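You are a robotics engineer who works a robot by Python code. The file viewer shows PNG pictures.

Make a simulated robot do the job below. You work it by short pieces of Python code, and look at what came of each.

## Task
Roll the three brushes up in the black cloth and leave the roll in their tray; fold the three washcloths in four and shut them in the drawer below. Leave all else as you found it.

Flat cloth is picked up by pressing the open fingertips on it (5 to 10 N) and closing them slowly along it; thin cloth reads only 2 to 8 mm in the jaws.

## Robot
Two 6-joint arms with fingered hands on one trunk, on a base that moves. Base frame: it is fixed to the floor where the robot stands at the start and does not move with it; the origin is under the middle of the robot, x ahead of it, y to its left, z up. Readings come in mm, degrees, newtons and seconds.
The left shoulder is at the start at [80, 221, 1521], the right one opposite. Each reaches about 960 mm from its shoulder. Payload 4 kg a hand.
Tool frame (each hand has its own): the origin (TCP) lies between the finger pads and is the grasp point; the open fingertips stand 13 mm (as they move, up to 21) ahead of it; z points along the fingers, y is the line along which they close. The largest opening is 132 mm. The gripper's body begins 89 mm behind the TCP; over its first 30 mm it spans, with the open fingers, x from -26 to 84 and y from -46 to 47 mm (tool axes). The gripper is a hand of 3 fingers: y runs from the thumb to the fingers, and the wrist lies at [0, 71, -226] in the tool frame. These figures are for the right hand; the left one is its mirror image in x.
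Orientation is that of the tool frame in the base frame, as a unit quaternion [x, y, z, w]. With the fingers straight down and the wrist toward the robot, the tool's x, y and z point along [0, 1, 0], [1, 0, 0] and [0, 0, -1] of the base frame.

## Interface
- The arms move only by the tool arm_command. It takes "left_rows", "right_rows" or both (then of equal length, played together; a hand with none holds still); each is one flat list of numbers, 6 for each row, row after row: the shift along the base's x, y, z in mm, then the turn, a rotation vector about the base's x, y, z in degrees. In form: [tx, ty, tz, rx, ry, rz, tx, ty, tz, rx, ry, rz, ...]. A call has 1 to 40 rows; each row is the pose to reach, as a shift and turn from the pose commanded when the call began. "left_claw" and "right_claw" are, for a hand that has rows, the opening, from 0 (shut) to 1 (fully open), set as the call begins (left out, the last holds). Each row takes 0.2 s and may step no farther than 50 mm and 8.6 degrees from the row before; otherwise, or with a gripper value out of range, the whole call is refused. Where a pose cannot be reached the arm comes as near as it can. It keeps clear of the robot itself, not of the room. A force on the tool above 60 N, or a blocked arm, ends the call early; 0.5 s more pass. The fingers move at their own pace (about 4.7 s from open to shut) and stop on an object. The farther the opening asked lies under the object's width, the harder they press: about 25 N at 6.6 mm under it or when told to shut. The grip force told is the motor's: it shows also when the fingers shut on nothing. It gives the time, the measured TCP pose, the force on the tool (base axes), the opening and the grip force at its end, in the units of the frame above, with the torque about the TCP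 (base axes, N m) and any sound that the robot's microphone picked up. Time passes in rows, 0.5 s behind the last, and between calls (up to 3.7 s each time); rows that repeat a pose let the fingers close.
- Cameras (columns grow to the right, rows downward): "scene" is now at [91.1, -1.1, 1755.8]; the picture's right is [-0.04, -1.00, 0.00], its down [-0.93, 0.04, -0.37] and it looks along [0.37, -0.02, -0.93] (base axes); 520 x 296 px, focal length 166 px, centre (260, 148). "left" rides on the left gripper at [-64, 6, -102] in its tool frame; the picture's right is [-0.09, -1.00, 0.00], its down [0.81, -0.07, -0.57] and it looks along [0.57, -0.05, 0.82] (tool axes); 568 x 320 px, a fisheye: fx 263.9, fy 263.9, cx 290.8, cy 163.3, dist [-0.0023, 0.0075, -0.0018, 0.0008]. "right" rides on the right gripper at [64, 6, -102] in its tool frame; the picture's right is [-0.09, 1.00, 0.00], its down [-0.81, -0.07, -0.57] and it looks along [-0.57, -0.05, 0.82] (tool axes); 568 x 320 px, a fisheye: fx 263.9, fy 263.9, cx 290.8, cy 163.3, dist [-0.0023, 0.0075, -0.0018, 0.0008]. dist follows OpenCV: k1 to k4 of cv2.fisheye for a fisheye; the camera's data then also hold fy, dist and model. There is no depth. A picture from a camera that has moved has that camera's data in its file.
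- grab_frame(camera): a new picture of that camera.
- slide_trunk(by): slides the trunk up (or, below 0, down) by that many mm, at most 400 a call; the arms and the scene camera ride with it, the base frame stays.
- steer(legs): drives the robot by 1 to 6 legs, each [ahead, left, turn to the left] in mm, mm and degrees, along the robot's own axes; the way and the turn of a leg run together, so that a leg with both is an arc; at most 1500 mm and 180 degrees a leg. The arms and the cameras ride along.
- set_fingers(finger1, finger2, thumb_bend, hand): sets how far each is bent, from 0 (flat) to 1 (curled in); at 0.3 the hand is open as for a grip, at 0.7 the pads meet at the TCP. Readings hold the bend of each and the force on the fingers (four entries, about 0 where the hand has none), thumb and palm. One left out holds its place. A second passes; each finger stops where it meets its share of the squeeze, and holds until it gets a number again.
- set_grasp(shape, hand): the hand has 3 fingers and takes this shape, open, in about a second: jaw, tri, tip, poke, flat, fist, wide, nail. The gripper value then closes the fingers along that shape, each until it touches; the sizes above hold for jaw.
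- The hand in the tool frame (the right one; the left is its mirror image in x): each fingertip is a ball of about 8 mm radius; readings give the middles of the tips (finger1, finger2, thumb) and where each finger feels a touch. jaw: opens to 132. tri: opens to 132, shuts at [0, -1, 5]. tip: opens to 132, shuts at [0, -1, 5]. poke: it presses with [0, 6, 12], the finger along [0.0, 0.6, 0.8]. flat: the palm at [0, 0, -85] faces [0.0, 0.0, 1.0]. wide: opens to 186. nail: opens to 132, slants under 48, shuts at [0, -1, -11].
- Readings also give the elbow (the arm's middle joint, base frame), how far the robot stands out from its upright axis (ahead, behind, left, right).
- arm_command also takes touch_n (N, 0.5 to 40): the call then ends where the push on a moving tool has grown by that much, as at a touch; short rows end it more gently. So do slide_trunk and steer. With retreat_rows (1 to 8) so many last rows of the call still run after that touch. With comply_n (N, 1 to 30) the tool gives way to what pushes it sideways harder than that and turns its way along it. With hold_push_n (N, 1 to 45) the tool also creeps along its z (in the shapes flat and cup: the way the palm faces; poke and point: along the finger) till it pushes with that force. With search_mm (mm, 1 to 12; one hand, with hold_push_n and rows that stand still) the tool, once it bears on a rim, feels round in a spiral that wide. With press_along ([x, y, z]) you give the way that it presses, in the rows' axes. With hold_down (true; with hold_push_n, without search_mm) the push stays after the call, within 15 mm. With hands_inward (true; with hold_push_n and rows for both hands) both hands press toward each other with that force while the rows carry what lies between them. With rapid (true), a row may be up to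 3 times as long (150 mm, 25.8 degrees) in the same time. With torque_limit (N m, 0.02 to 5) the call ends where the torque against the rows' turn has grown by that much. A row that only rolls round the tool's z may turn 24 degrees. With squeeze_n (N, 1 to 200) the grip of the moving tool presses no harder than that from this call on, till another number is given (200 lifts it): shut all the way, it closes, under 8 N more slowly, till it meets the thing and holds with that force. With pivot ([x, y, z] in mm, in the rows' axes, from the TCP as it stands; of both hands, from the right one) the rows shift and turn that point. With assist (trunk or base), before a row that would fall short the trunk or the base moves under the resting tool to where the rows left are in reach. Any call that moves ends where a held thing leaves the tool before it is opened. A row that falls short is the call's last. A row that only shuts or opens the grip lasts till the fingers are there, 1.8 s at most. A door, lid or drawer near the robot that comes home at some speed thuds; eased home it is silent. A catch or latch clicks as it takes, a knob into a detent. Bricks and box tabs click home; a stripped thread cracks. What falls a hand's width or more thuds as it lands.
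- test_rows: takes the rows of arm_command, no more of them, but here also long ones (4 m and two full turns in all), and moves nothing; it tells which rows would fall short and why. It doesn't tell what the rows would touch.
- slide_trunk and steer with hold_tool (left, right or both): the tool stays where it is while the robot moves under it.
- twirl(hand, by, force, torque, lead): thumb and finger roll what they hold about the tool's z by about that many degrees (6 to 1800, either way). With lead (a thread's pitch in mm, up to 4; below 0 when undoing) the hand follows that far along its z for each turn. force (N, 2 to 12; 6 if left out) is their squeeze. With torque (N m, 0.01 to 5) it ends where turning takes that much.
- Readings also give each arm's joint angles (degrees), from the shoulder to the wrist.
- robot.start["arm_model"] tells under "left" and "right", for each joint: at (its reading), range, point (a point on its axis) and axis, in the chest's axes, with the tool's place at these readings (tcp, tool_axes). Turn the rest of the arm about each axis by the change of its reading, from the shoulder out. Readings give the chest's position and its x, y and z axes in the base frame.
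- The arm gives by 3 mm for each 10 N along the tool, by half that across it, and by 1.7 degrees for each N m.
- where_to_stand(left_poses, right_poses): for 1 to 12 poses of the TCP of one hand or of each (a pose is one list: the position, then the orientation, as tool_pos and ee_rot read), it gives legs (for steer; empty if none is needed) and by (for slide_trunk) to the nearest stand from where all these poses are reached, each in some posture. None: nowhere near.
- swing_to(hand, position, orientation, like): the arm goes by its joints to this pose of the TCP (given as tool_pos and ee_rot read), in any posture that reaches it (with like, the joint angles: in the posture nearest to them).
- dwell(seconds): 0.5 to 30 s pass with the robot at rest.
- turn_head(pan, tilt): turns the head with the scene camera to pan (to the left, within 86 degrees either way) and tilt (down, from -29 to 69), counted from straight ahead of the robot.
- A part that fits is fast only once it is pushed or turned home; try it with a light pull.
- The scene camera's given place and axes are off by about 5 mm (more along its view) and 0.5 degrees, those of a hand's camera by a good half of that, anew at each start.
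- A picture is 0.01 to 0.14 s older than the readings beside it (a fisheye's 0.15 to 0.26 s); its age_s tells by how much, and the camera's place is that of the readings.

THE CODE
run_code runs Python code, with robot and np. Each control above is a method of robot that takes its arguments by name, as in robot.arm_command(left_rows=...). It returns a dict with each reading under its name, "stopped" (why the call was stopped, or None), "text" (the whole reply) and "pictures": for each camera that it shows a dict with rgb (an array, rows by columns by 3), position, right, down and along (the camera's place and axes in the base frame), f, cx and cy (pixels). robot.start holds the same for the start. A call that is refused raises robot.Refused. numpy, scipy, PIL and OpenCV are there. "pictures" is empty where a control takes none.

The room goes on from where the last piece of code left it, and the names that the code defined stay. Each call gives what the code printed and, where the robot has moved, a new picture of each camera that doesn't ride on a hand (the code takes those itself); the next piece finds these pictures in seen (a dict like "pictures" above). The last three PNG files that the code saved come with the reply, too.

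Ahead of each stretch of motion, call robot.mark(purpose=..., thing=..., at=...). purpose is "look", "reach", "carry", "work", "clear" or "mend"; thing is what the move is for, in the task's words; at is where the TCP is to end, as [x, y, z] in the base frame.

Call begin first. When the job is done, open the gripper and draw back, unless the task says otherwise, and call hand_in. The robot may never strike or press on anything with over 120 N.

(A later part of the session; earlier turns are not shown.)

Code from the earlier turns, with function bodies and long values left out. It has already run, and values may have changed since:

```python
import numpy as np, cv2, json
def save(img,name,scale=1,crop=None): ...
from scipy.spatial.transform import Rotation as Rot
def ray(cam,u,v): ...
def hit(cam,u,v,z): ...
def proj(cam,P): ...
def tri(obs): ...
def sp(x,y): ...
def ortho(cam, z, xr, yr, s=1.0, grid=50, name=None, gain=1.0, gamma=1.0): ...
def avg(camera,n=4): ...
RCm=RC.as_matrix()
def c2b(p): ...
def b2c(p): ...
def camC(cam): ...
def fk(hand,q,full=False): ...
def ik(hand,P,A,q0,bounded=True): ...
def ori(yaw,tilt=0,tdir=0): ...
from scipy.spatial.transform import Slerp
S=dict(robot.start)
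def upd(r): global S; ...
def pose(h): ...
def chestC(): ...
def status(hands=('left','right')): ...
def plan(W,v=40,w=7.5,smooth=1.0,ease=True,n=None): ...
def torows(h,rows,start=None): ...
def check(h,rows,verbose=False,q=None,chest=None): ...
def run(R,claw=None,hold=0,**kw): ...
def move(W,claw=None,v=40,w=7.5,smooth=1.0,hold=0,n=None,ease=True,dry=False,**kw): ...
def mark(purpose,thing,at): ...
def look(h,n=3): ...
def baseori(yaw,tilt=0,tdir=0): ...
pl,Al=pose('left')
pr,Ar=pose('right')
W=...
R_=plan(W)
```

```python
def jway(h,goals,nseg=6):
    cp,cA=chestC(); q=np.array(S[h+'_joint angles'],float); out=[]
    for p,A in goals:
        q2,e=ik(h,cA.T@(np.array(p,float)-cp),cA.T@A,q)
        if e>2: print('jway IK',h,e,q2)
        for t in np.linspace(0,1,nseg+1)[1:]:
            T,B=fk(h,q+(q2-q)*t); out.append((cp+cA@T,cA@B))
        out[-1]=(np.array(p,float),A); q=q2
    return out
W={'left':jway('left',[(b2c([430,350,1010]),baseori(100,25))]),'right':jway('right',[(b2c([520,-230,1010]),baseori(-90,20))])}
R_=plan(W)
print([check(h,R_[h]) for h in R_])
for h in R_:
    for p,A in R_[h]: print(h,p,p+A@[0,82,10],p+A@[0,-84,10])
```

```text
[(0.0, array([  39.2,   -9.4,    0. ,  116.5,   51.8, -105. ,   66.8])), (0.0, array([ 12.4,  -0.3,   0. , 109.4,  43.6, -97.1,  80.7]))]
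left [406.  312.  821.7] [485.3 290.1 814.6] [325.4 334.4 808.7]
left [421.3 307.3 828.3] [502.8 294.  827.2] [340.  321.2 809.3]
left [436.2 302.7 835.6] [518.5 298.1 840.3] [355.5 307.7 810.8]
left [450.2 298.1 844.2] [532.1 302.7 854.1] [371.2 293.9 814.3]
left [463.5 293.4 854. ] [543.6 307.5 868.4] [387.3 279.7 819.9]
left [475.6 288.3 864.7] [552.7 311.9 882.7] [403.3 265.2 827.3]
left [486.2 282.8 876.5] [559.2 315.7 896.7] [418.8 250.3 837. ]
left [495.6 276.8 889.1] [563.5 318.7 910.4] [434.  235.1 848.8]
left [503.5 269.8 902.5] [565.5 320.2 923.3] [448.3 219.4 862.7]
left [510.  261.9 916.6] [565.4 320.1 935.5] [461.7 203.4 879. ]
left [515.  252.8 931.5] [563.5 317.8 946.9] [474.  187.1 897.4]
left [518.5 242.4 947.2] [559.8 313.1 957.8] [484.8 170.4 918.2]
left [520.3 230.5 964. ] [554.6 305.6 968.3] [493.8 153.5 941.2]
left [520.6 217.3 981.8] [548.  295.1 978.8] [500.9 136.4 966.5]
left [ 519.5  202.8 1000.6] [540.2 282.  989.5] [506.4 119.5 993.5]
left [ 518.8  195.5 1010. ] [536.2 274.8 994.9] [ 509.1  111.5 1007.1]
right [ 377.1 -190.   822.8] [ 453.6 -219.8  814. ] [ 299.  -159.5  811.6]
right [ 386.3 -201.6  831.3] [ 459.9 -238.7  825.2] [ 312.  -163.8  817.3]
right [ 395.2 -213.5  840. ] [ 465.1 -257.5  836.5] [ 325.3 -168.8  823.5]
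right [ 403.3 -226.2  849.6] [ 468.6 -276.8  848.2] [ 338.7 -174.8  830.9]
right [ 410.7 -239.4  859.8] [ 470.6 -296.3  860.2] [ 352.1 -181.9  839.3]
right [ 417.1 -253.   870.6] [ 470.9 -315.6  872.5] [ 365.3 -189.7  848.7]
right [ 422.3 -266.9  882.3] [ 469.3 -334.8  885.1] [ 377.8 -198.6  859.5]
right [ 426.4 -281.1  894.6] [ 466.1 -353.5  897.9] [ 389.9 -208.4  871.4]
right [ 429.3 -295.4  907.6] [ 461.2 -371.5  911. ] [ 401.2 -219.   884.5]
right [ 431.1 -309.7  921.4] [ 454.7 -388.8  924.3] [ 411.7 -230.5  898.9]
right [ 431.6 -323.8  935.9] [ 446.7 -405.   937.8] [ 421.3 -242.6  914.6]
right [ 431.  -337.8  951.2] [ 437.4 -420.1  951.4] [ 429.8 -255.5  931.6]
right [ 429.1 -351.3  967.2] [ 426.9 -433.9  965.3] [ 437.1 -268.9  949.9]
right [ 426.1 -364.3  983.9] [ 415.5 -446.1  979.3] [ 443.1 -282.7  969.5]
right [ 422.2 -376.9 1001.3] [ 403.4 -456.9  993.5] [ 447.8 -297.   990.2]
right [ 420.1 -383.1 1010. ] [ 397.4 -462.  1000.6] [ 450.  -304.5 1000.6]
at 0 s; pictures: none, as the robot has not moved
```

```python
W={'left':jway('left',[([385,330,900],baseori(70,22,55)),(b2c([430,350,1010]),baseori(100,25))],4),'right':jway('right',[([380,-230,900],baseori(-45,12)),(b2c([520,-230,1010]),baseori(-90,20))],4)}
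R_=plan(W)
print([check(h,R_[h]) for h in R_])
ok=True
for h in R_:
    for p,A in R_[h]:
        f=p+A@[0,82,13]
        if f[2]<875 and f[0]>478+(max(0,f[1]-265)): ok=False; print('near',h,f)
if ok and all(check(h,R_[h])[0]<6 for h in R_):
    mark('reach','brushes',W['right'][-1][0])
    run(R_,claw={'right':60,'left':60})
    status()
    mark('reach','brushes',[640,-245,1010])
    r=upd(robot.steer(legs=[[120,0,18.5]])); print(r['text'])
    status()
    l=look('left');r=look('right')
    save(l['rgb'],'l.png',2);save(r['rgb'],'r.png',2)
```

```text
[(0.0, array([  39.2,   -9.4,    0. ,  116.5,   51.8, -105. ,   66.8])), (0.0, array([ 12.4,  -0.3,   0. , 109.4,  43.6, -97.1,  80.7]))]
NOTE: ["left joints allow a turn about the tool's z of: [20.0, -80.0]", "right joints allow a turn about the tool's z of: [80.0, -30.0]"]
left p [ 518.2  195.4 1010.4] y [0.16, 0.98, -0.07] z [0.4, -0.13, -0.91] F [ 0.6  0.2 -1. ] w 59.7 gf 0.1 ff [0.0, 0.0, 0.0, 0.0, 0.0, 0.1] q [39.3, -9.6, 0.0, 117.0, 51.7, -105.2, 67.1]
right p [ 419.5 -383.1 1010.5] y [-0.31, -0.95, 0.0] z [0.33, -0.11, -0.94] F [-0.1  0.  -0.5] w 59.4 gf 0.1 ff [0.0, 0.0, 0.1, 0.0, 0.1, 0.1] q [12.6, -0.6, 0.0, 109.9, 43.7, -97.5, 80.4]
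t 4.7 stopped None chest [   2.2   -0.5 1521.1]
t: 6.9
left_tool_pos: [412.6, 487.0, 1010.7]
left_ee_rot: [-0.241, 0.946, 0.017, 0.216]
left_force: [0.7, 0.2, -0.9]
left_moment: [-0.05, 0.05, -0.05]
left_gripper_width: 59.7
left_finger_force: 0.0
left_shape: jaw
left_bend: [0.52, 0.52, 0.51]
left_finger forces: [0.0, 0.0, 0.1, 0.0, 0.0, 0.0]
left_fingertips: [[-12.0, 37.3, 4.6], [11.4, 37.6, 5.6], [0.3, -38.8, 4.7]]
left_joint angles: [39.4, -9.8, 0.0, 117.1, 51.7, -105.1, 66.8]
left_elbow: [109.0, 232.0, 1145.0]
right_tool_pos: [682.5, -33.9, 1010.9]
right_ee_rot: [0.971, 0.161, 0.172, -0.029]
right_force: [0.3, -0.1, -0.6]
right_moment: [0.03, 0.03, 0.03]
right_gripper_width: 59.4
right_finger_force: 0.1
right_shape: jaw
right_bend: [0.52, 0.52, 0.52]
right_finger forces: [0.1, 0.0, 0.0, 0.0, 0.1, 0.0]
right_fingertips: [[12.6, 38.2, 4.3], [-12.4, 38.2, 4.7], [0.3, -38.2, 3.7]]
right_joint angles: [12.7, -0.7, 0.0, 110.0, 43.8, -97.5, 80.4]
right_elbow: [298.0, -161.0, 1146.0]
trunk travel left (down, up): [-774.0, 66.0]
robot x, y, heading: [119.7, 16.5, 18.7]
stands out: [560.0, 290.0, 480.0, 360.0]
chest position: [119.1, 20.2, 1521.1]
chest axes: [[0.948, 0.3184, -0.0008], [-0.3184, 0.948, -0.0001], [0.0007, 0.0003, 1.0]]
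head pan, tilt: [-2.3, 68.0]
left p [ 545.8  330.9 1010.7] y [-0.16, 0.98, -0.07] z [0.42, 0.0, -0.91] F [ 0.7 -0.  -0.9] w 59.7 gf 0.0 ff [0.0, 0.0, 0.1, 0.0, 0.0, 0.0] q [39.4, -9.8, 0.0, 117.1, 51.7, -105.1, 66.8]
right p [ 636.5 -248.7 1010.9] y [0.01, -1.0, -0.0] z [0.34, 0.0, -0.94] F [ 0.3 -0.2 -0.6] w 59.4 gf 0.1 ff [0.1, 0.0, 0.0, 0.0, 0.1, 0.0] q [12.7, -0.7, 0.0, 110.0, 43.8, -97.5, 80.4]
t 6.9 stopped None chest [ 119.4  -18.6 1521.1]
at 7 s; pictures: scene, l.png, r.png
```

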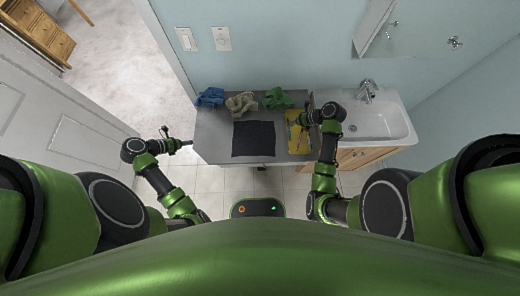

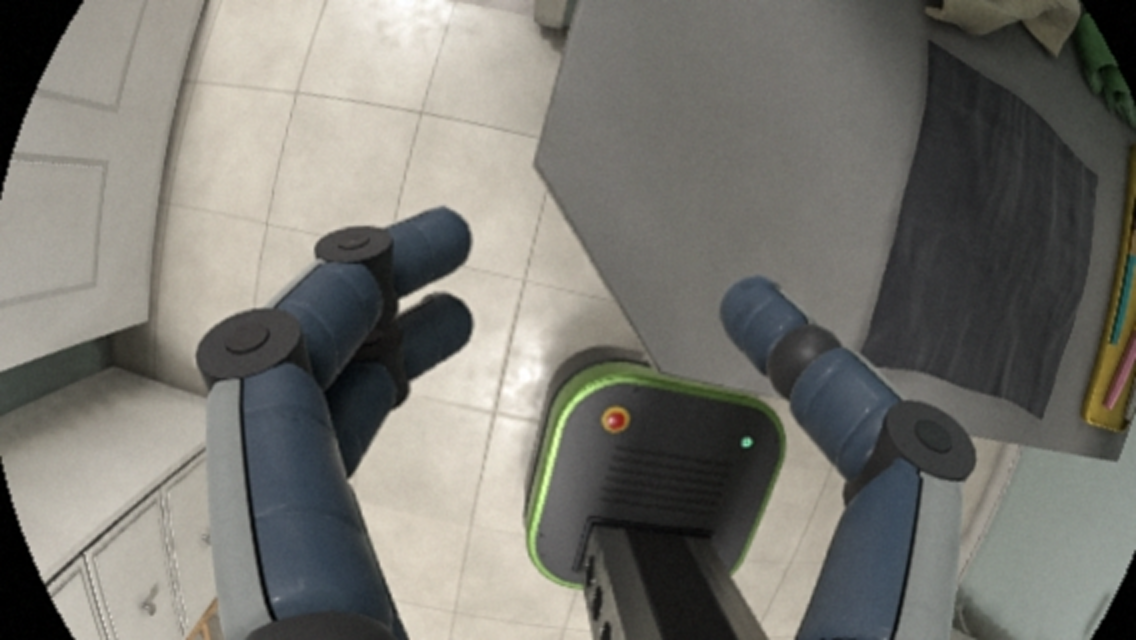

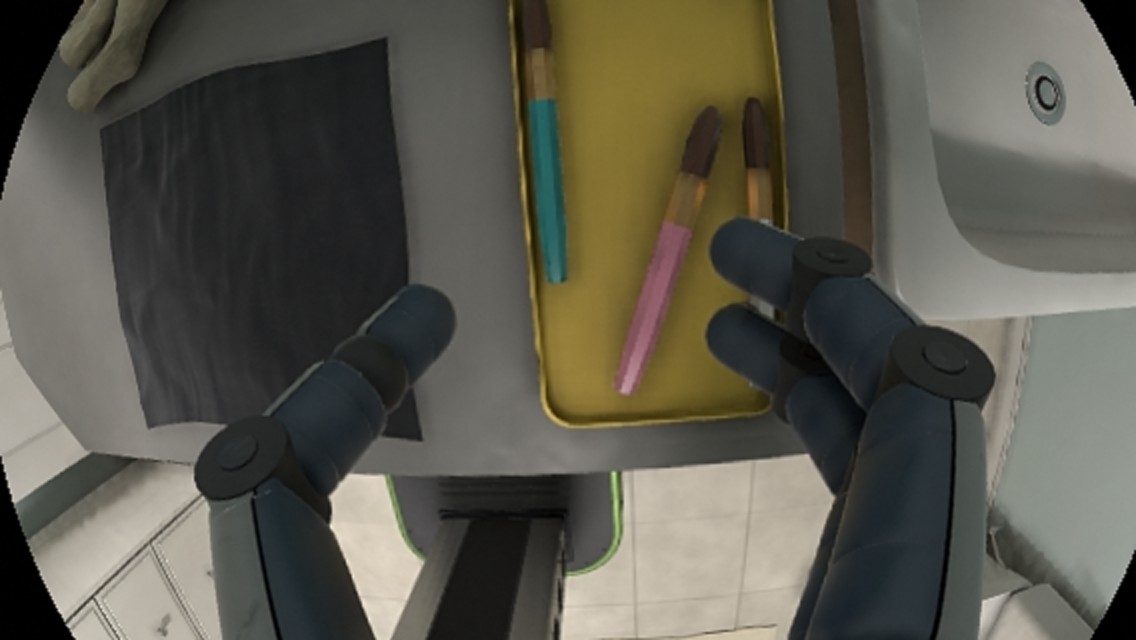

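```python
def h2(x,y,s=2): return ((x+.5)/s-.5,(y+.5)/s-.5)
for a_,b_ in [((929,41),(101,129)),((1098,177),(387,38)),((1043,416),(422,440)),((862,357),(148,429))]:
    print(tri([(l,*h2(*a_)),(r,*h2(*b_))]))
s1=look('scene',6)
ortho(r,850,(470,830),(-400,160),2.2,name='o.png',grid=20)
ortho(s1,850,(380,1060),(-450,450),1.5,name='o2.png')
```

```text
(array([768.5, 112.8, 845.8]), [1.0, 1.0])
(array([ 763.4, -143. ,  844.9]), [0.1, 0.1])
(array([ 524.7, -133.9,  847.7]), [2.3, 2.3])
(array([531.7, 119.7, 849.8]), [3.2, 3.2])
at 7 s; pictures: o.png, o2.png
```

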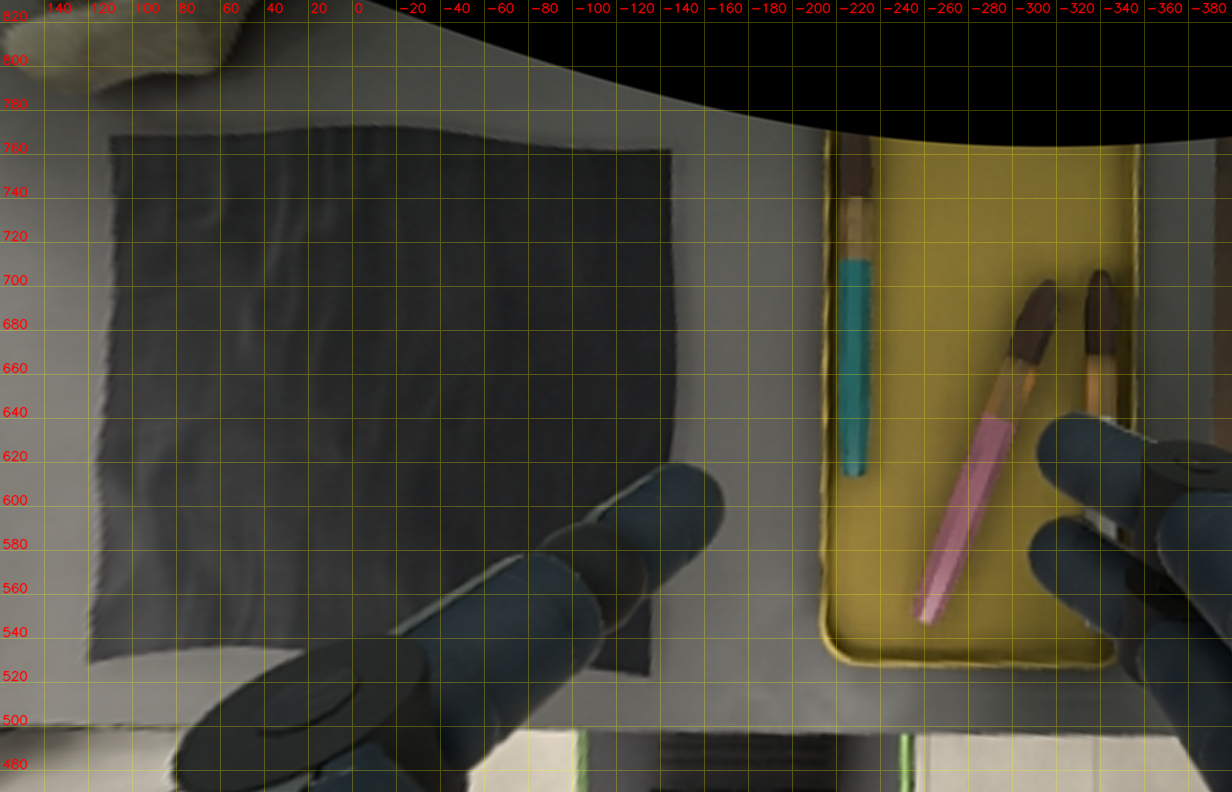

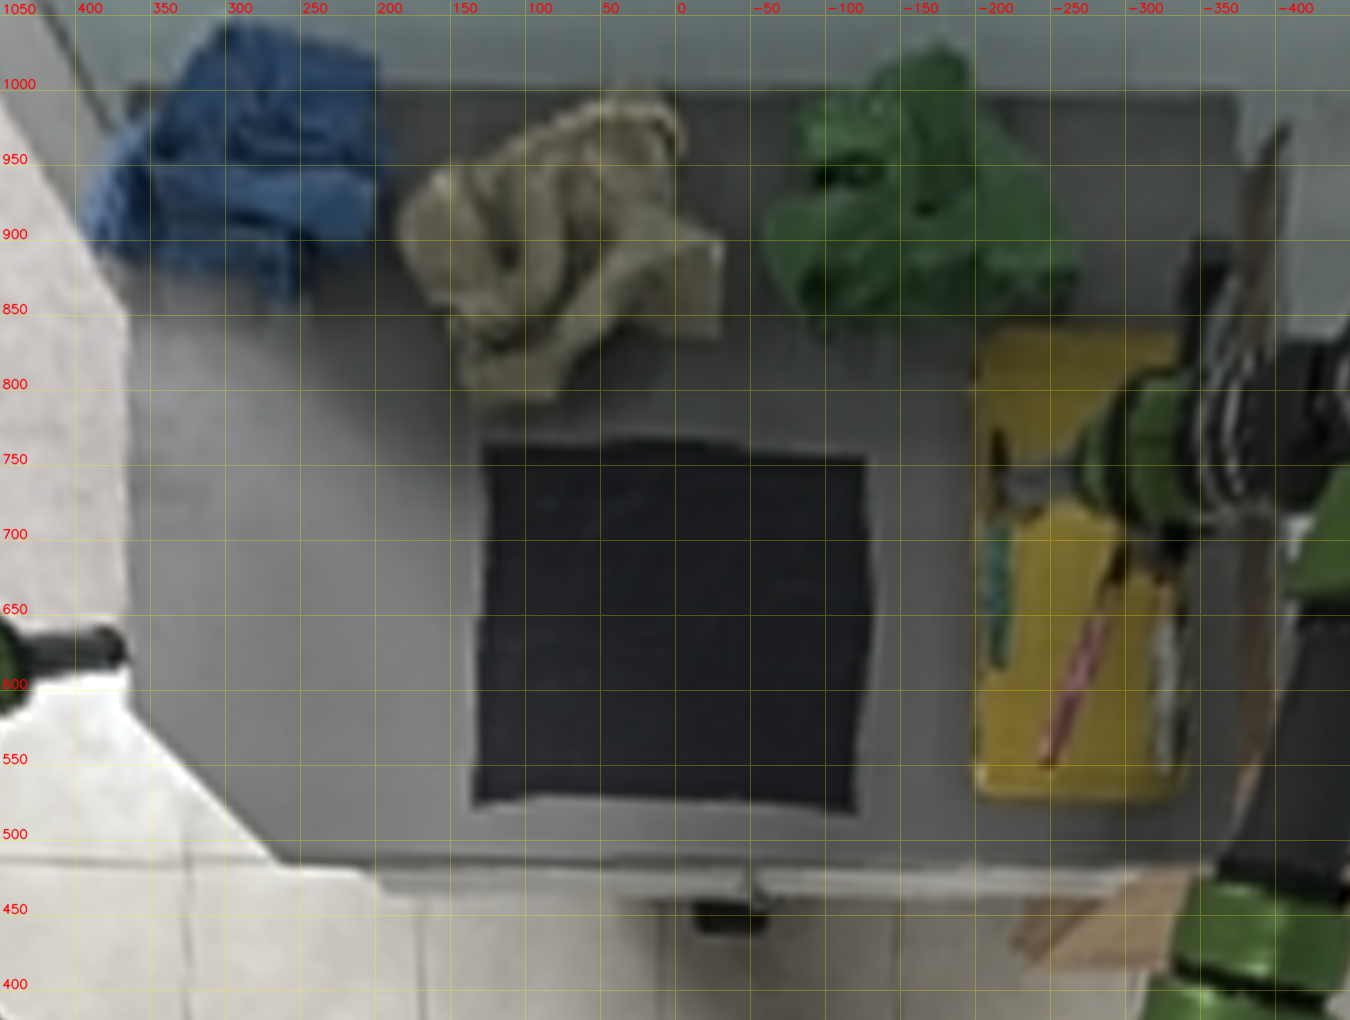

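```python
cp,cA=chestC()
def q_at(h,p,A,dz=0,q0=None):
    q0=q0 if q0 is not None else ([0,0,0,100,40,-90,95] if h=='right' else [0,0,0,100,40,-90,95])
    return ik(h,cA.T@(np.array(p,float)-cp-[0,0,dz]),cA.T@A,q0)
for dz in (0,-80):
  for h,yaw in(('right',-90),('left',90)):
    for p in ([648,-80,865],[648,80,865]):
        print(dz,h,p)
        for lean in (-55,-30,0,30,55):  # + : body leans to +b (fingers point to -b)
            q,e=q_at(h,p,ori(yaw,lean,-90),dz); print('   ',lean,q,round(e,1))
```

```text
0 right [648, -80, 865]
    -55 [  8.1  32.1   0.   12.1  87.3 -96.4  43.6] 13.2
    -30 [  1.8  15.9   0.   55.3  70.4 -85.2  71.7] 0.0
    0 [-11.2  13.4   0.   70.4  40.1 -78.   94.6] 0.0
    30 [-25.1  20.2   0.   61.5   9.2 -77.6 113.5] 0.0
    55 [-34.   38.7   0.   22.  -13.2 -69.8 129.6] 0.0
0 right [648, 80, 865]
    -55 [-12.5  32.4   0.   12.1 102.2 -81.6  42.6] 15.9
    -30 [-17.9  20.8   0.   47.9  76.5 -66.8  74.7] 0.0
    0 [-28.9  24.    0.   54.8  39.1 -63.  105.6] 0.0
    30 [-39.4  48.1   0.   12.1   9.6 -53.9 124.2] 1.4
    55 [-45.4  47.6   0.   12.1  -9.2 -60.3 137. ] 51.4
0 left [648, -80, 865]
    -55 [-43.1  46.6   0.   12.1 -10.2 -61.8 135.8] 37.2
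    -30 [-36.5  35.1   0.   37.    8.8 -66.4 123.3] 0.0
    0 [-25.1  20.4   0.   60.2  39.3 -66.9 103.6] 0.0
    30 [-13.5  18.6   0.   51.2  75.  -71.2  74.8] 0.0
    55 [ -7.7  32.    0.   12.1  98.7 -85.6  43. ] 13.4
0 left [648, 80, 865]
    -55 [-30.6  30.1   0.   37.7 -13.2 -76.  124.6] 0.0
    -30 [-21.1  17.4   0.   65.6   9.5 -79.5 109.5] 0.0
    0 [ -6.5  12.4   0.   71.6  40.3 -81.4  91.1] 0.0
    30 [  6.6  16.6   0.   54.2  69.  -89.5  69.8] 0.0
    55 [ 12.7  32.5   0.   12.1  83.9 -99.1  43.7] 16.4
-80 right [648, -80, 865]
    -55 [  8.3  17.7   0.   51.   91.7 -99.5  69.3] 0.0
    -30 [  1.8  11.4   0.   75.5  69.9 -90.6  86.5] 0.0
    0 [-11.2  12.1   0.   85.6  39.1 -88.8 103.5] 0.0
    30 [-25.1  18.3   0.   77.7   9.  -91.8 115.8] 0.0
    55 [-34.   27.7   0.   56.  -12.4 -92.3 124.5] 0.0
-80 right [648, 80, 865]
    -55 [-11.8  18.9   0.   49.3  99.1 -80.9  66.9] 0.0
    -30 [-17.9  15.3   0.   70.1  70.4 -71.6  91.9] 0.0
    0 [-28.9  21.3   0.   72.5  35.6 -75.  115.3] 0.0
    30 [-39.5  34.8   0.   51.5   7.8 -80.  128.6] 0.0
    55 [-45.7  53.1   0.   12.1 -10.1 -71.7 138.1] 22.2
-80 left [648, -80, 865]
    -55 [-43.4  52.1   0.   12.1 -11.  -73.4 136.8] 7.3
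    -30 [-36.5  29.7   0.   60.1   8.1 -83.9 126. ] 0.0
    0 [-25.1  18.3   0.   76.8  36.5 -78.4 112.9] 0.0
    30 [-13.5  13.6   0.   72.5  70.4 -76.1  90.9] 0.0
    55 [ -7.2  17.6   0.   51.2  97.3 -85.2  68.2] 0.0
-80 left [648, 80, 865]
    -55 [-30.6  23.6   0.   62.5 -12.9 -93.8 120.5] 0.0
    -30 [-21.   15.9   0.   81.2   9.4 -93.4 111.8] 0.0
    0 [ -6.5  11.2   0.   86.7  39.8 -92.  100. ] 0.0
    30 [  6.6  12.    0.   74.7  69.6 -95.1  84.6] 0.0
    55 [  12.9   19.4    0.    48.4   89.8 -103.9   68.4] 0.0
at 7 s; pictures: none, as the robot has not moved
```

```python
r_a=r
mark('reach','pink brush',[636,-249,940])
upd(robot.slide_trunk(by=-70)); status()
r=look('right'); r_b=r
save(r['rgb'],'r.png',2)
ortho(r,855,(510,740),(-400,-170),4,name='o.png',grid=10)
ortho(r_a,855,(510,790),(-400,-170),4,name='o2.png',grid=10)
```

```text
left p [546.5 331.5 940.5] y [-0.16, 0.98, -0.07] z [0.42, 0.0, -0.91] F [ 0.2  0.  -1. ] w 59.7 gf 0.1 ff [0.1, 0.0, 0.0, 0.1, 0.0, 0.0] q [39.4, -9.7, 0.0, 117.1, 51.8, -105.2, 66.9]
right p [ 637.4 -248.1  940.7] y [0.01, -1.0, -0.0] z [0.34, 0.0, -0.94] F [0.2 0.6 0.3] w 59.4 gf 0.0 ff [0.0, 0.1, 0.1, 0.1, 0.0, 0.0] q [12.6, -0.6, 0.0, 110.0, 43.7, -97.5, 80.5]
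t 8.3 stopped None chest [ 120.2  -18.6 1450.8]
at 8 s; pictures: scene, r.png, o.png, o2.png
```

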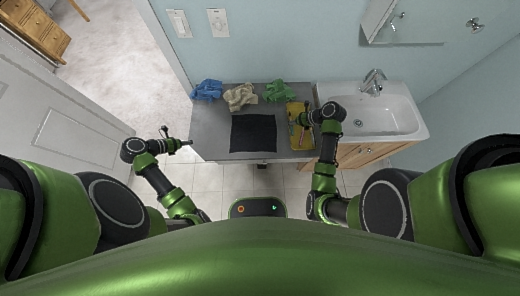

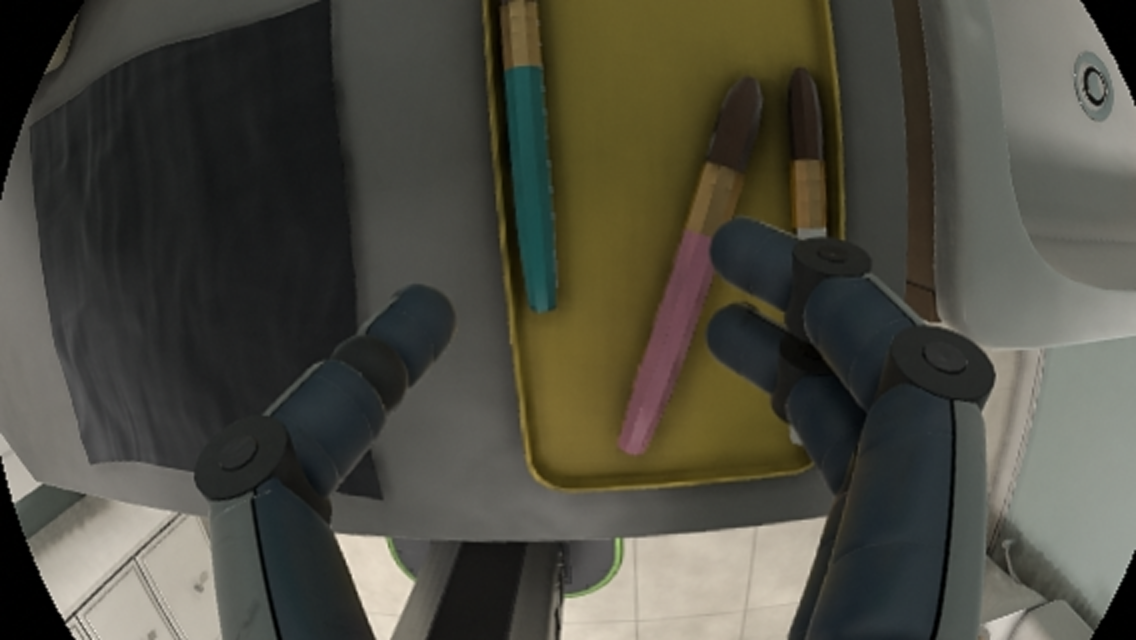

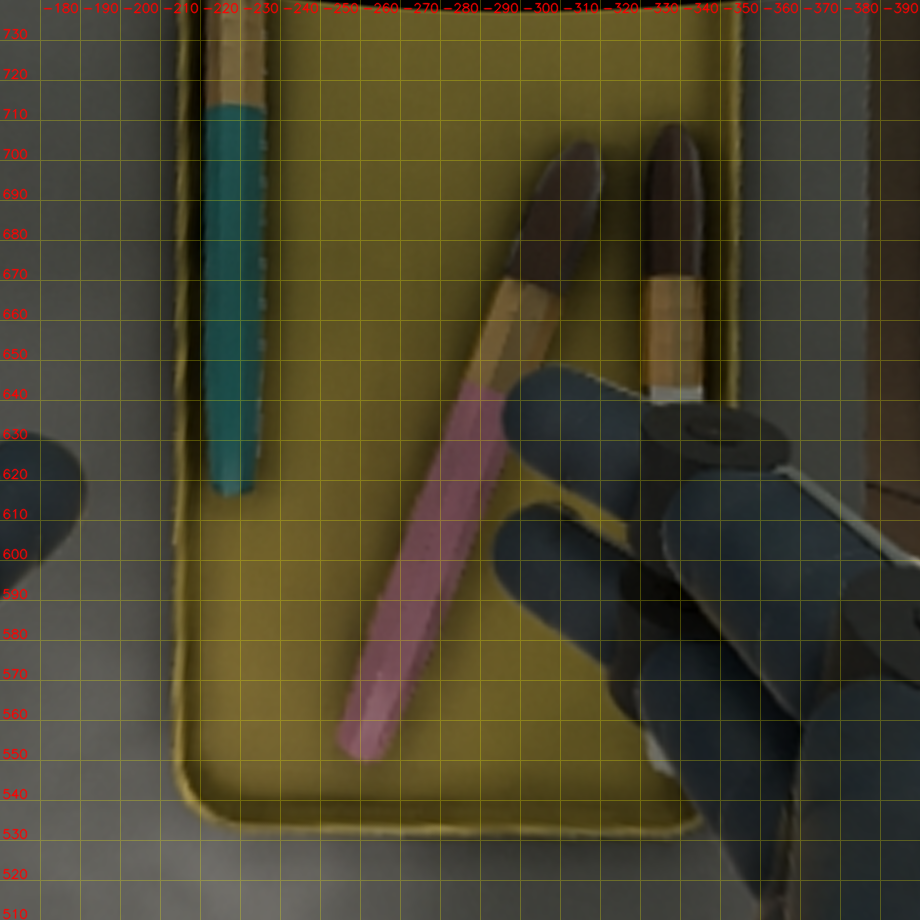

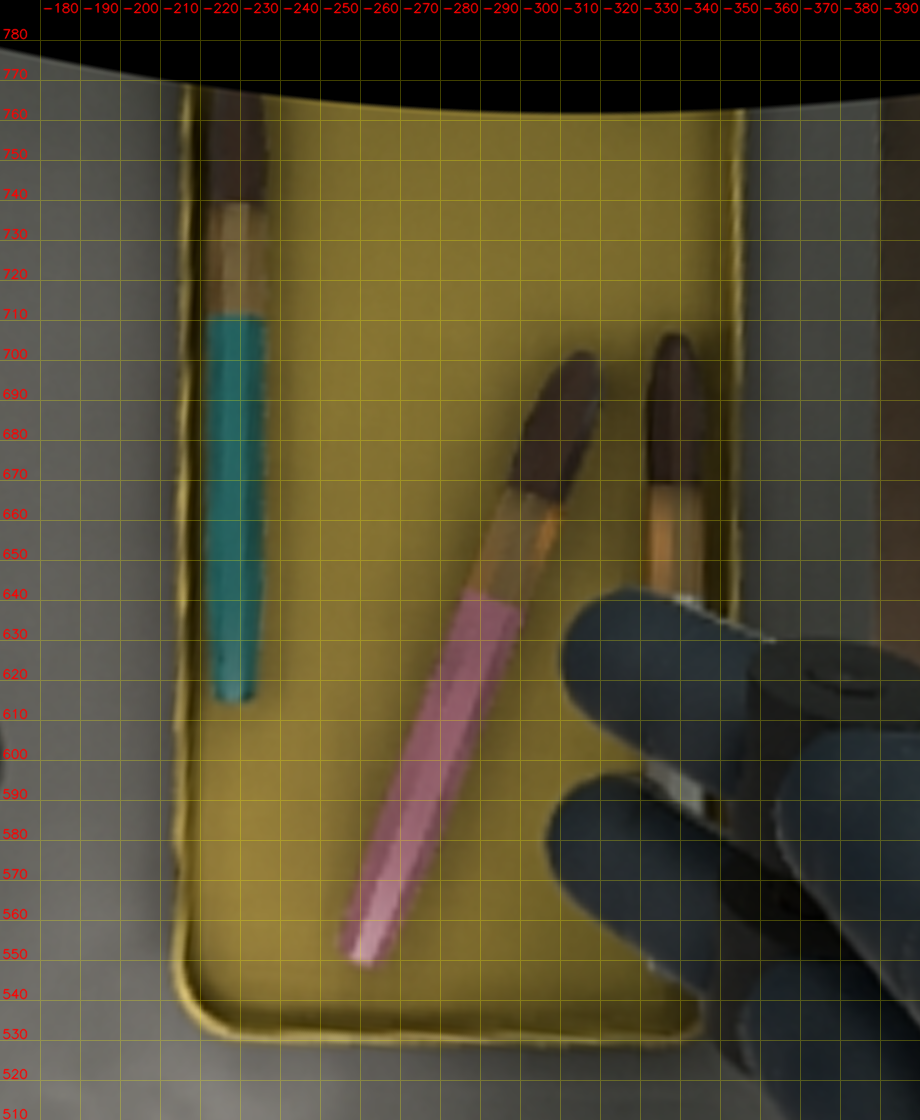

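```python
Ap=ori(-110)
mark('reach','pink brush',[623,-287,862])
move({'right':[([623,-287,895],Ap),([623,-287,877],Ap)]},claw={'right':31},v=18,w=5)
status(['right'])
r=look('right',2); save(r['rgb'],'r.png',2)
```

```text
NOTE: ["right joints allow a turn about the tool's z of: [70.0, -30.0]"]
right p [ 622.7 -288.   877. ] y [-0.34, -0.94, 0.0] z [0.0, -0.01, -1.0] F [-0.1 -0.1  0.2] w 31.3 gf 0.1 ff [0.0, 0.1, 0.0, 0.0, 0.0, 0.0] q [16.0, 5.1, 0.0, 95.0, 39.9, -95.2, 99.2]
t 10.5 stopped None chest [ 120.2  -18.7 1451. ]
at 10 s; pictures: scene, r.png
```

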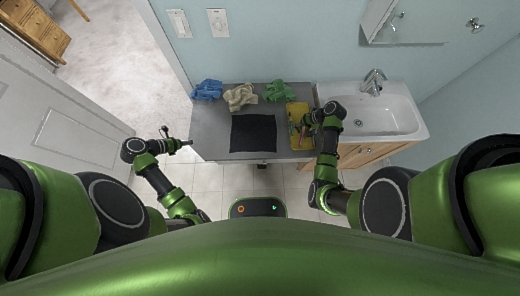

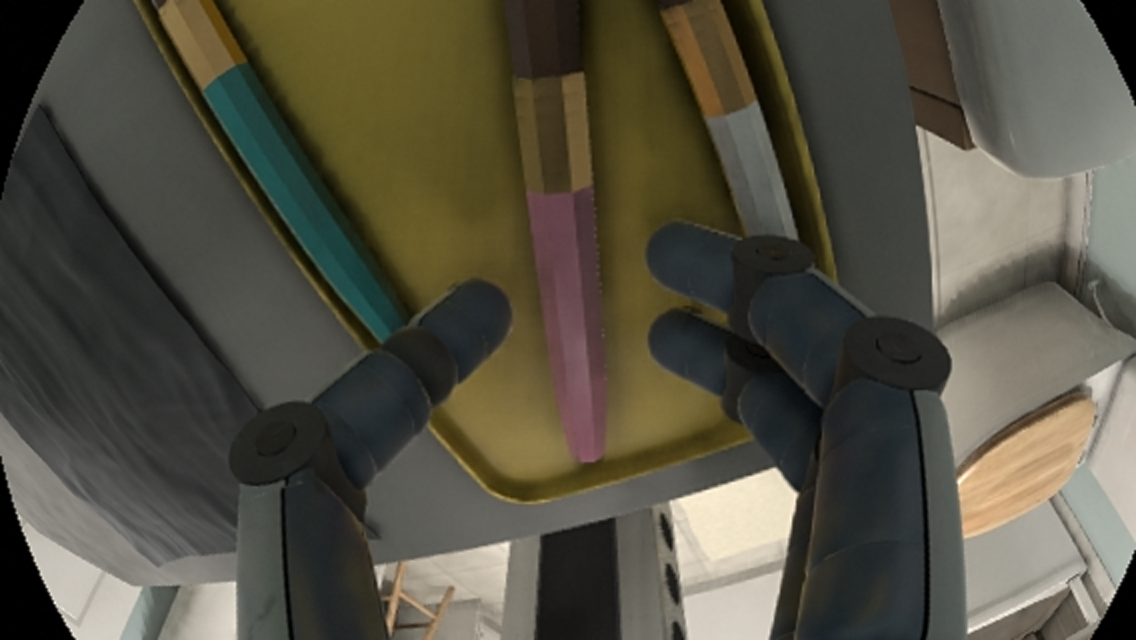

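```python
def toolpt(cam,h,u,v,x):
    p,A=pose(h); o,d=ray(cam,u,v); o=A.T@(o-p); d=A.T@d
    return o+d*(x-o[0])/d[0]
print('distal',toolpt(r,'right',*h2(772,252),22),'mid',toolpt(r,'right',*h2(897,347),23),'thumb mid',toolpt(r,'right',*h2(277,438),12),'thumb dist',toolpt(r,'right',*h2(418,365),0))
ortho(r,856,(510,740),(-400,-170),4,name='o.png',grid=10)
move({'right':[([623.5,-285.5,855],Ap)]},v=5,ease=False,touch_n=3)
status(['right']); print(S['right_fingertips'])
```

```text
distal [ 22.   35.4 -23.1] mid [ 23.   44.4 -53. ] thumb mid [ 12.  -48.2 -51.7] thumb dist [  0.  -34.4 -19.3]
STOPPED: stopped in row 5 (right hand): the force on the tool changed by as much as was asked; the commanded pose now lies on the row's line, as far along as the tool got
NOTE: ["right joints allow a turn about the tool's z of: [70.0, -40.0]", "stopped in row 5 (right hand): the force on the tool changed by as much as was asked; the commanded pose now lies on the row's line, as far along as the tool got"]
right p [ 624.1 -285.1  857.9] y [-0.35, -0.94, -0.01] z [0.0, 0.01, -1.0] F [ 0.4 -0.3  0.5] w 31.6 gf 0.0 ff [0.0, 0.1, 0.1, 0.0, 0.3, 0.1] q [15.9, 5.1, 0.0, 91.8, 40.2, -92.4, 97.8]
t 12.2 stopped stopped in row 5 (right hand): the force on the tool changed by as much as was asked; the commanded pose now lies on the row's line, as far along as the tool got chest [ 120.7  -18.9 1450.9]
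[[12.5, 23.0, 5.0], [-12.1, 22.5, 4.9], [-0.8, -25.1, 4.6]]
at 12 s; pictures: scene, o.png
```

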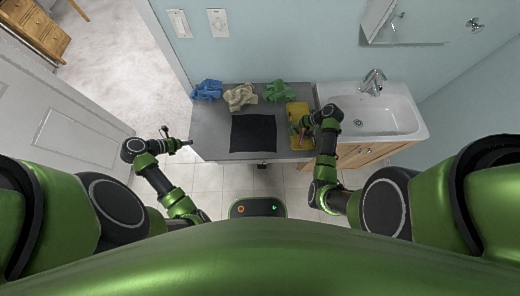

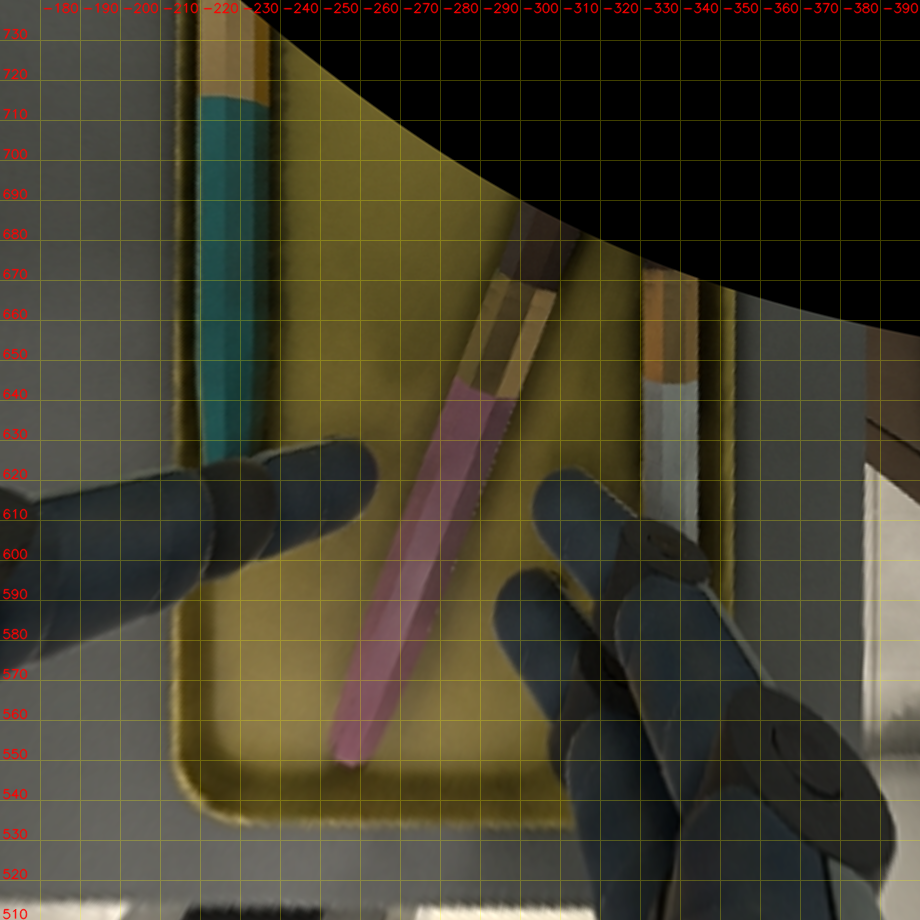

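```python
p,A=pose('right')
def grip(h,w,**kw):
    hs=[h] if isinstance(h,str) else h
    return run({x:[pose(x)] for x in hs},claw={x:w for x in hs},**kw)
grip('right',0,squeeze_n=10)
status(['right']); print(S['right_fingertips'])
r=look('right',2); save(r['rgb'],'r.png',2)
```

```text
NOTE: ['left_mean force: [0.51, 0.44, -0.58]', 'right_mean force: [0.16, -0.14, 0.64]', 'right_touch: [[11.8, 9.8, 5.2], [-11.7, 10.8, 5.7], [-0.4, -5.9, 3.4]]', "right joints allow a turn about the tool's z of: [70.0, -40.0]"]
right p [ 623.8 -285.2  857.9] y [-0.35, -0.94, -0.0] z [0.0, 0.0, -1.0] F [ 0.1 -0.6  0.1] w 12.8 gf 9.8 ff [4.6, 4.6, 0.1, 0.0, 9.1, 0.0] q [15.9, 5.0, 0.0, 91.8, 40.2, -92.4, 97.8]
t 13.8 stopped None chest [ 120.4  -18.8 1451. ]
[[12.2, 14.8, 4.2], [-12.0, 15.6, 5.0], [-0.3, -13.2, 2.6]]
at 14 s; pictures: scene, r.png
```

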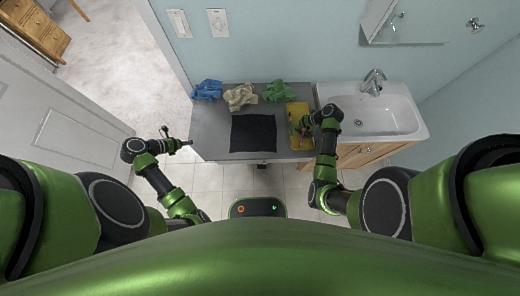

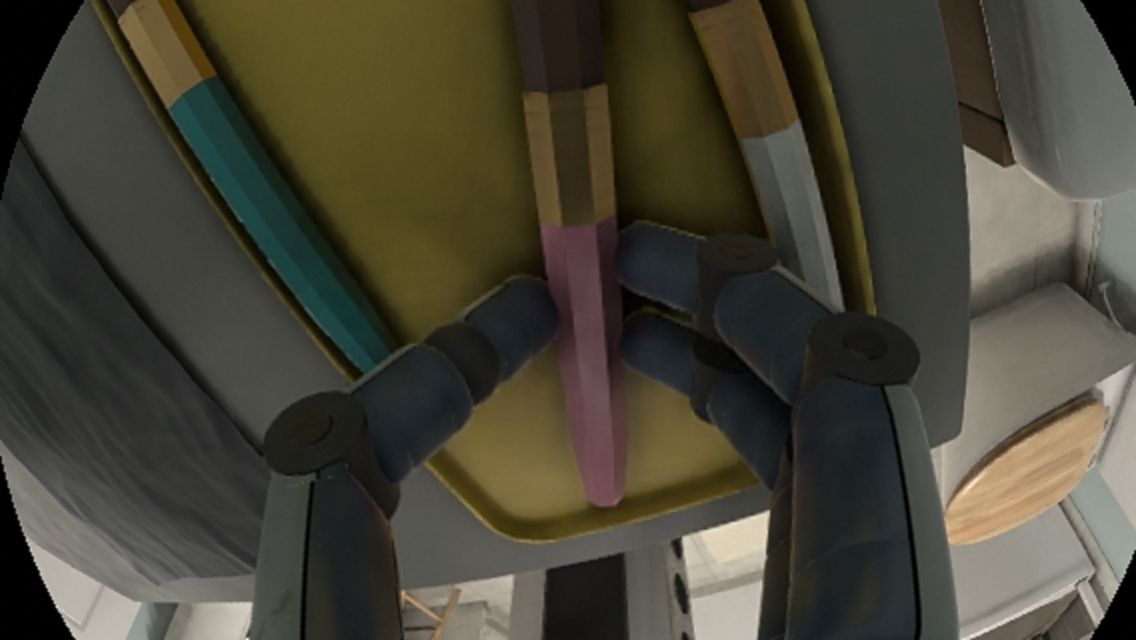

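```python
Ab=ori(-92)
mark('carry','pink brush',[641,-52,858])
move({'right':[([624,-283,895],ori(-108)),([641,-60,900],Ab),([641,-52,866],Ab)]},v=[22,42,20],smooth=.8)
move({'right':[([641,-52,852],Ab)]},v=5,ease=False,touch_n=3)
status(['right'])
r=look('right',2); save(r['rgb'],'r.png',2)
```

```text
NOTE: ['right_touch: [[11.9, 8.9, 4.6], [-11.5, 8.5, 5.1], [-0.2, -7.2, 4.4]]', "right joints allow a turn about the tool's z of: [60.0, -50.0]"]
STOPPED: stopped in row 3 (right hand): the force on the tool changed by as much as was asked; the commanded pose now lies on the row's line, as far along as the tool got
NOTE: ['right_touch: [[12.0, 8.8, 5.8], [-11.4, 9.1, 5.1], [-0.2, -6.6, 4.6]]', "right joints allow a turn about the tool's z of: [60.0, -60.0]", "stopped in row 3 (right hand): the force on the tool changed by as much as was asked; the commanded pose now lies on the row's line, as far along as the tool got"]
right p [641.5 -52.4 854.2] y [-0.03, -1.0, -0.0] z [-0.0, 0.0, -1.0] F [-0.  -0.3  0. ] w 13.6 gf 10.0 ff [5.3, 5.3, 0.0, 0.0, 10.6, 0.1] q [-14.6, 11.2, 0.0, 83.4, 38.7, -83.1, 105.7]
t 17.7 stopped stopped in row 3 (right hand): the force on the tool changed by as much as was asked; the commanded pose now lies on the row's line, as far along as the tool got chest [ 121.   -18.  1450.9]
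at 18 s; pictures: scene, r.png
```

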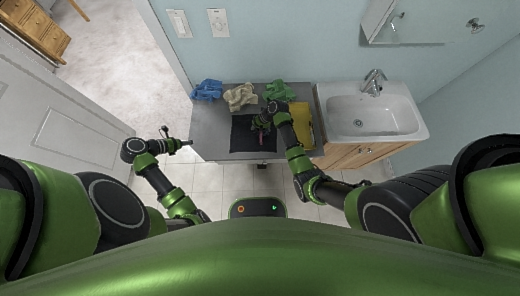

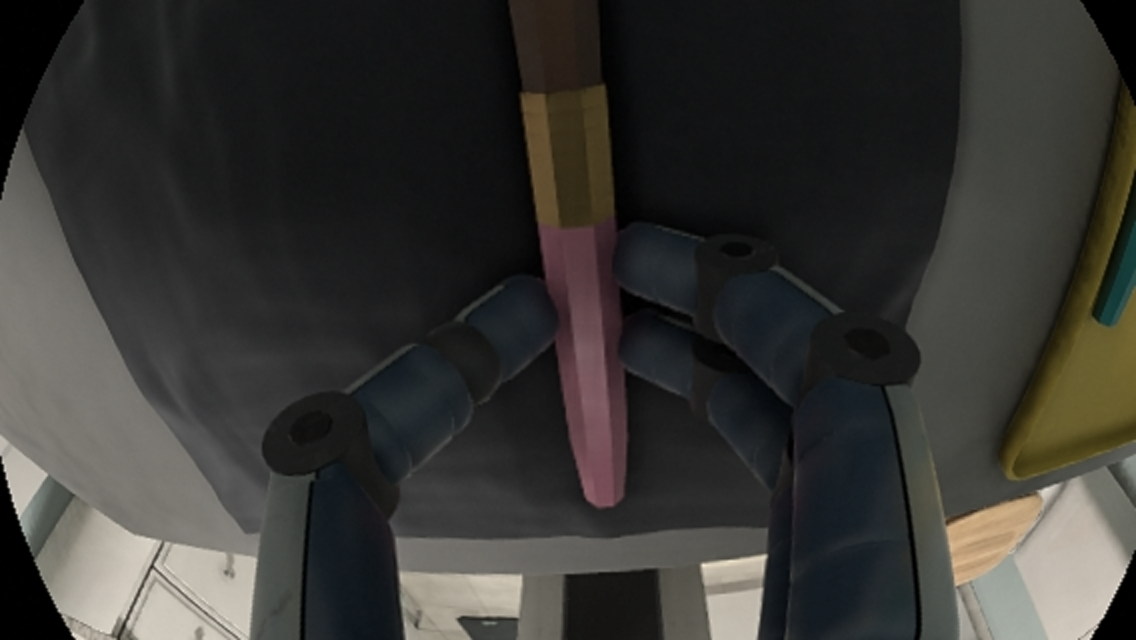

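```python
p,A=pose('right')
mark('clear','pink brush',p+[0,0,25])
run({'right':[(p+[0,0,1],A),(p+[0,0,1.5],A)]},claw={'right':31})
A90=ori(-90.5)
mark('reach','teal brush',[697,-240,880])
move({'right':[(p+[0,0,42],A),([697,-235,903],A90),([697,-239,882],A90)]},v=[25,42,20],smooth=.8)
status(['right'])
r=look('right',2); save(r['rgb'],'r.png',2)
ortho(r,857,(560,760),(-340,-140),4,name='o.png',grid=10)
```

```text
NOTE: ["right joints allow a turn about the tool's z of: [60.0, -60.0]"]
NOTE: ["right joints allow a turn about the tool's z of: [80.0, -30.0]"]
right p [ 697.3 -239.9  881.9] y [-0.01, -1.0, 0.0] z [0.0, -0.0, -1.0] F [ 0.5 -0.2  0.7] w 30.7 gf 0.0 ff [0.0, 0.0, 0.0, 0.1, 0.0, 0.0] q [8.2, 18.9, 0.0, 77.5, 40.2, -99.7, 88.0]
t 20.8 stopped None chest [ 120.9  -18.5 1451. ]
at 21 s; pictures: scene, r.png, o.png
```

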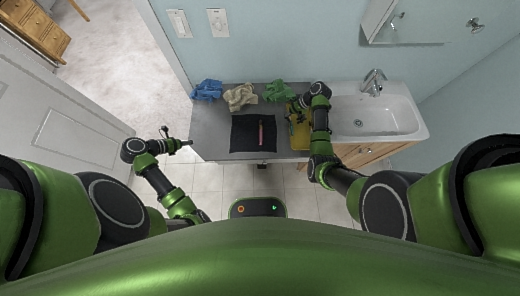

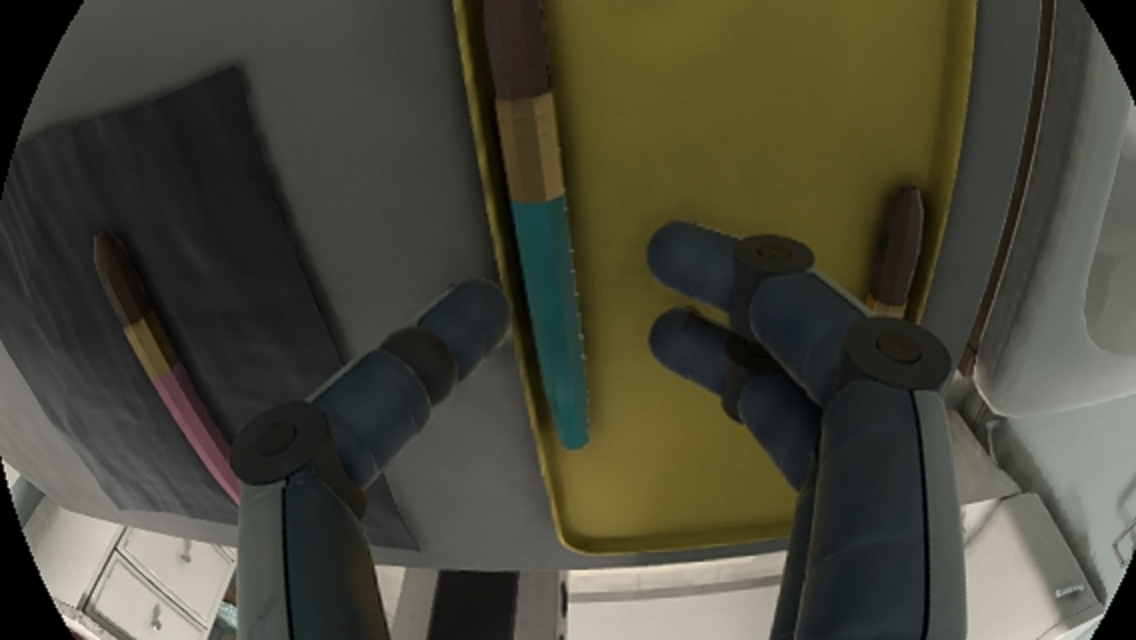

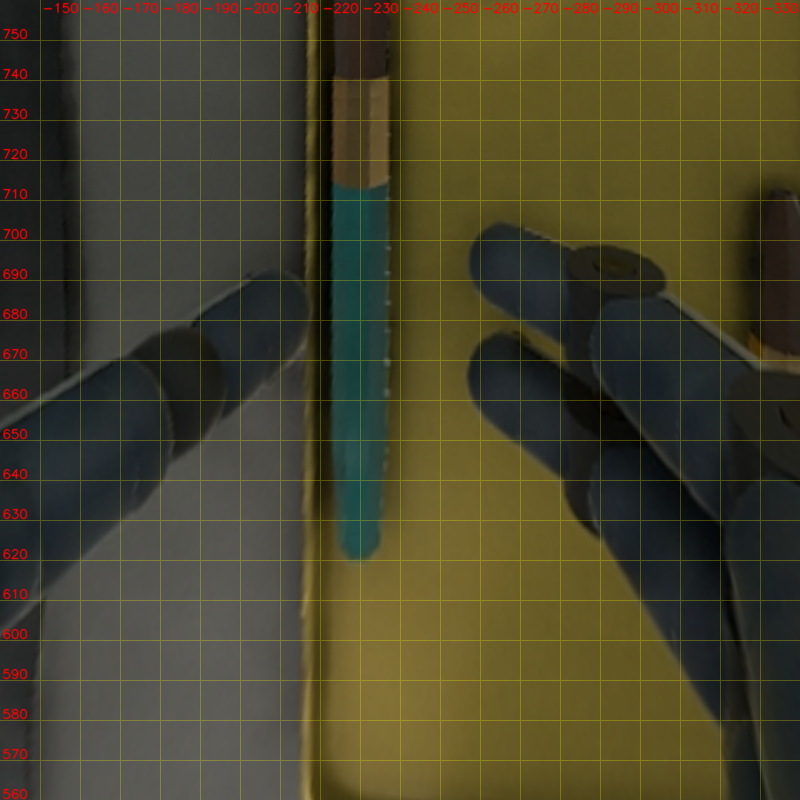

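```python
mark('reach','teal brush',[697,-255,858.5])
run({'right':[(np.array(p_,float),A90) for p_ in [[697,-241.5,877],[697,-242.5,872],[697,-245,870],[697,-248,868],[697,-251,865],[697,-253.5,862],[697,-255,858.7]]]},touch_n=8)
status(['right'])
r=look('right',2); save(r['rgb'],'r.png',2)
```

```text
NOTE: ["right joints allow a turn about the tool's z of: [80.0, -30.0]"]
right p [ 696.9 -255.3  858.7] y [-0.01, -1.0, 0.0] z [0.0, -0.0, -1.0] F [0.1 0.4 0.2] w 31.6 gf 0.1 ff [0.0, 0.0, 0.0, 0.0, 0.0, 0.0] q [9.9, 19.3, 0.0, 73.1, 39.7, -97.7, 84.1]
t 23.0 stopped None chest [ 120.9  -18.7 1450.9]
at 23 s; pictures: scene, r.png
```

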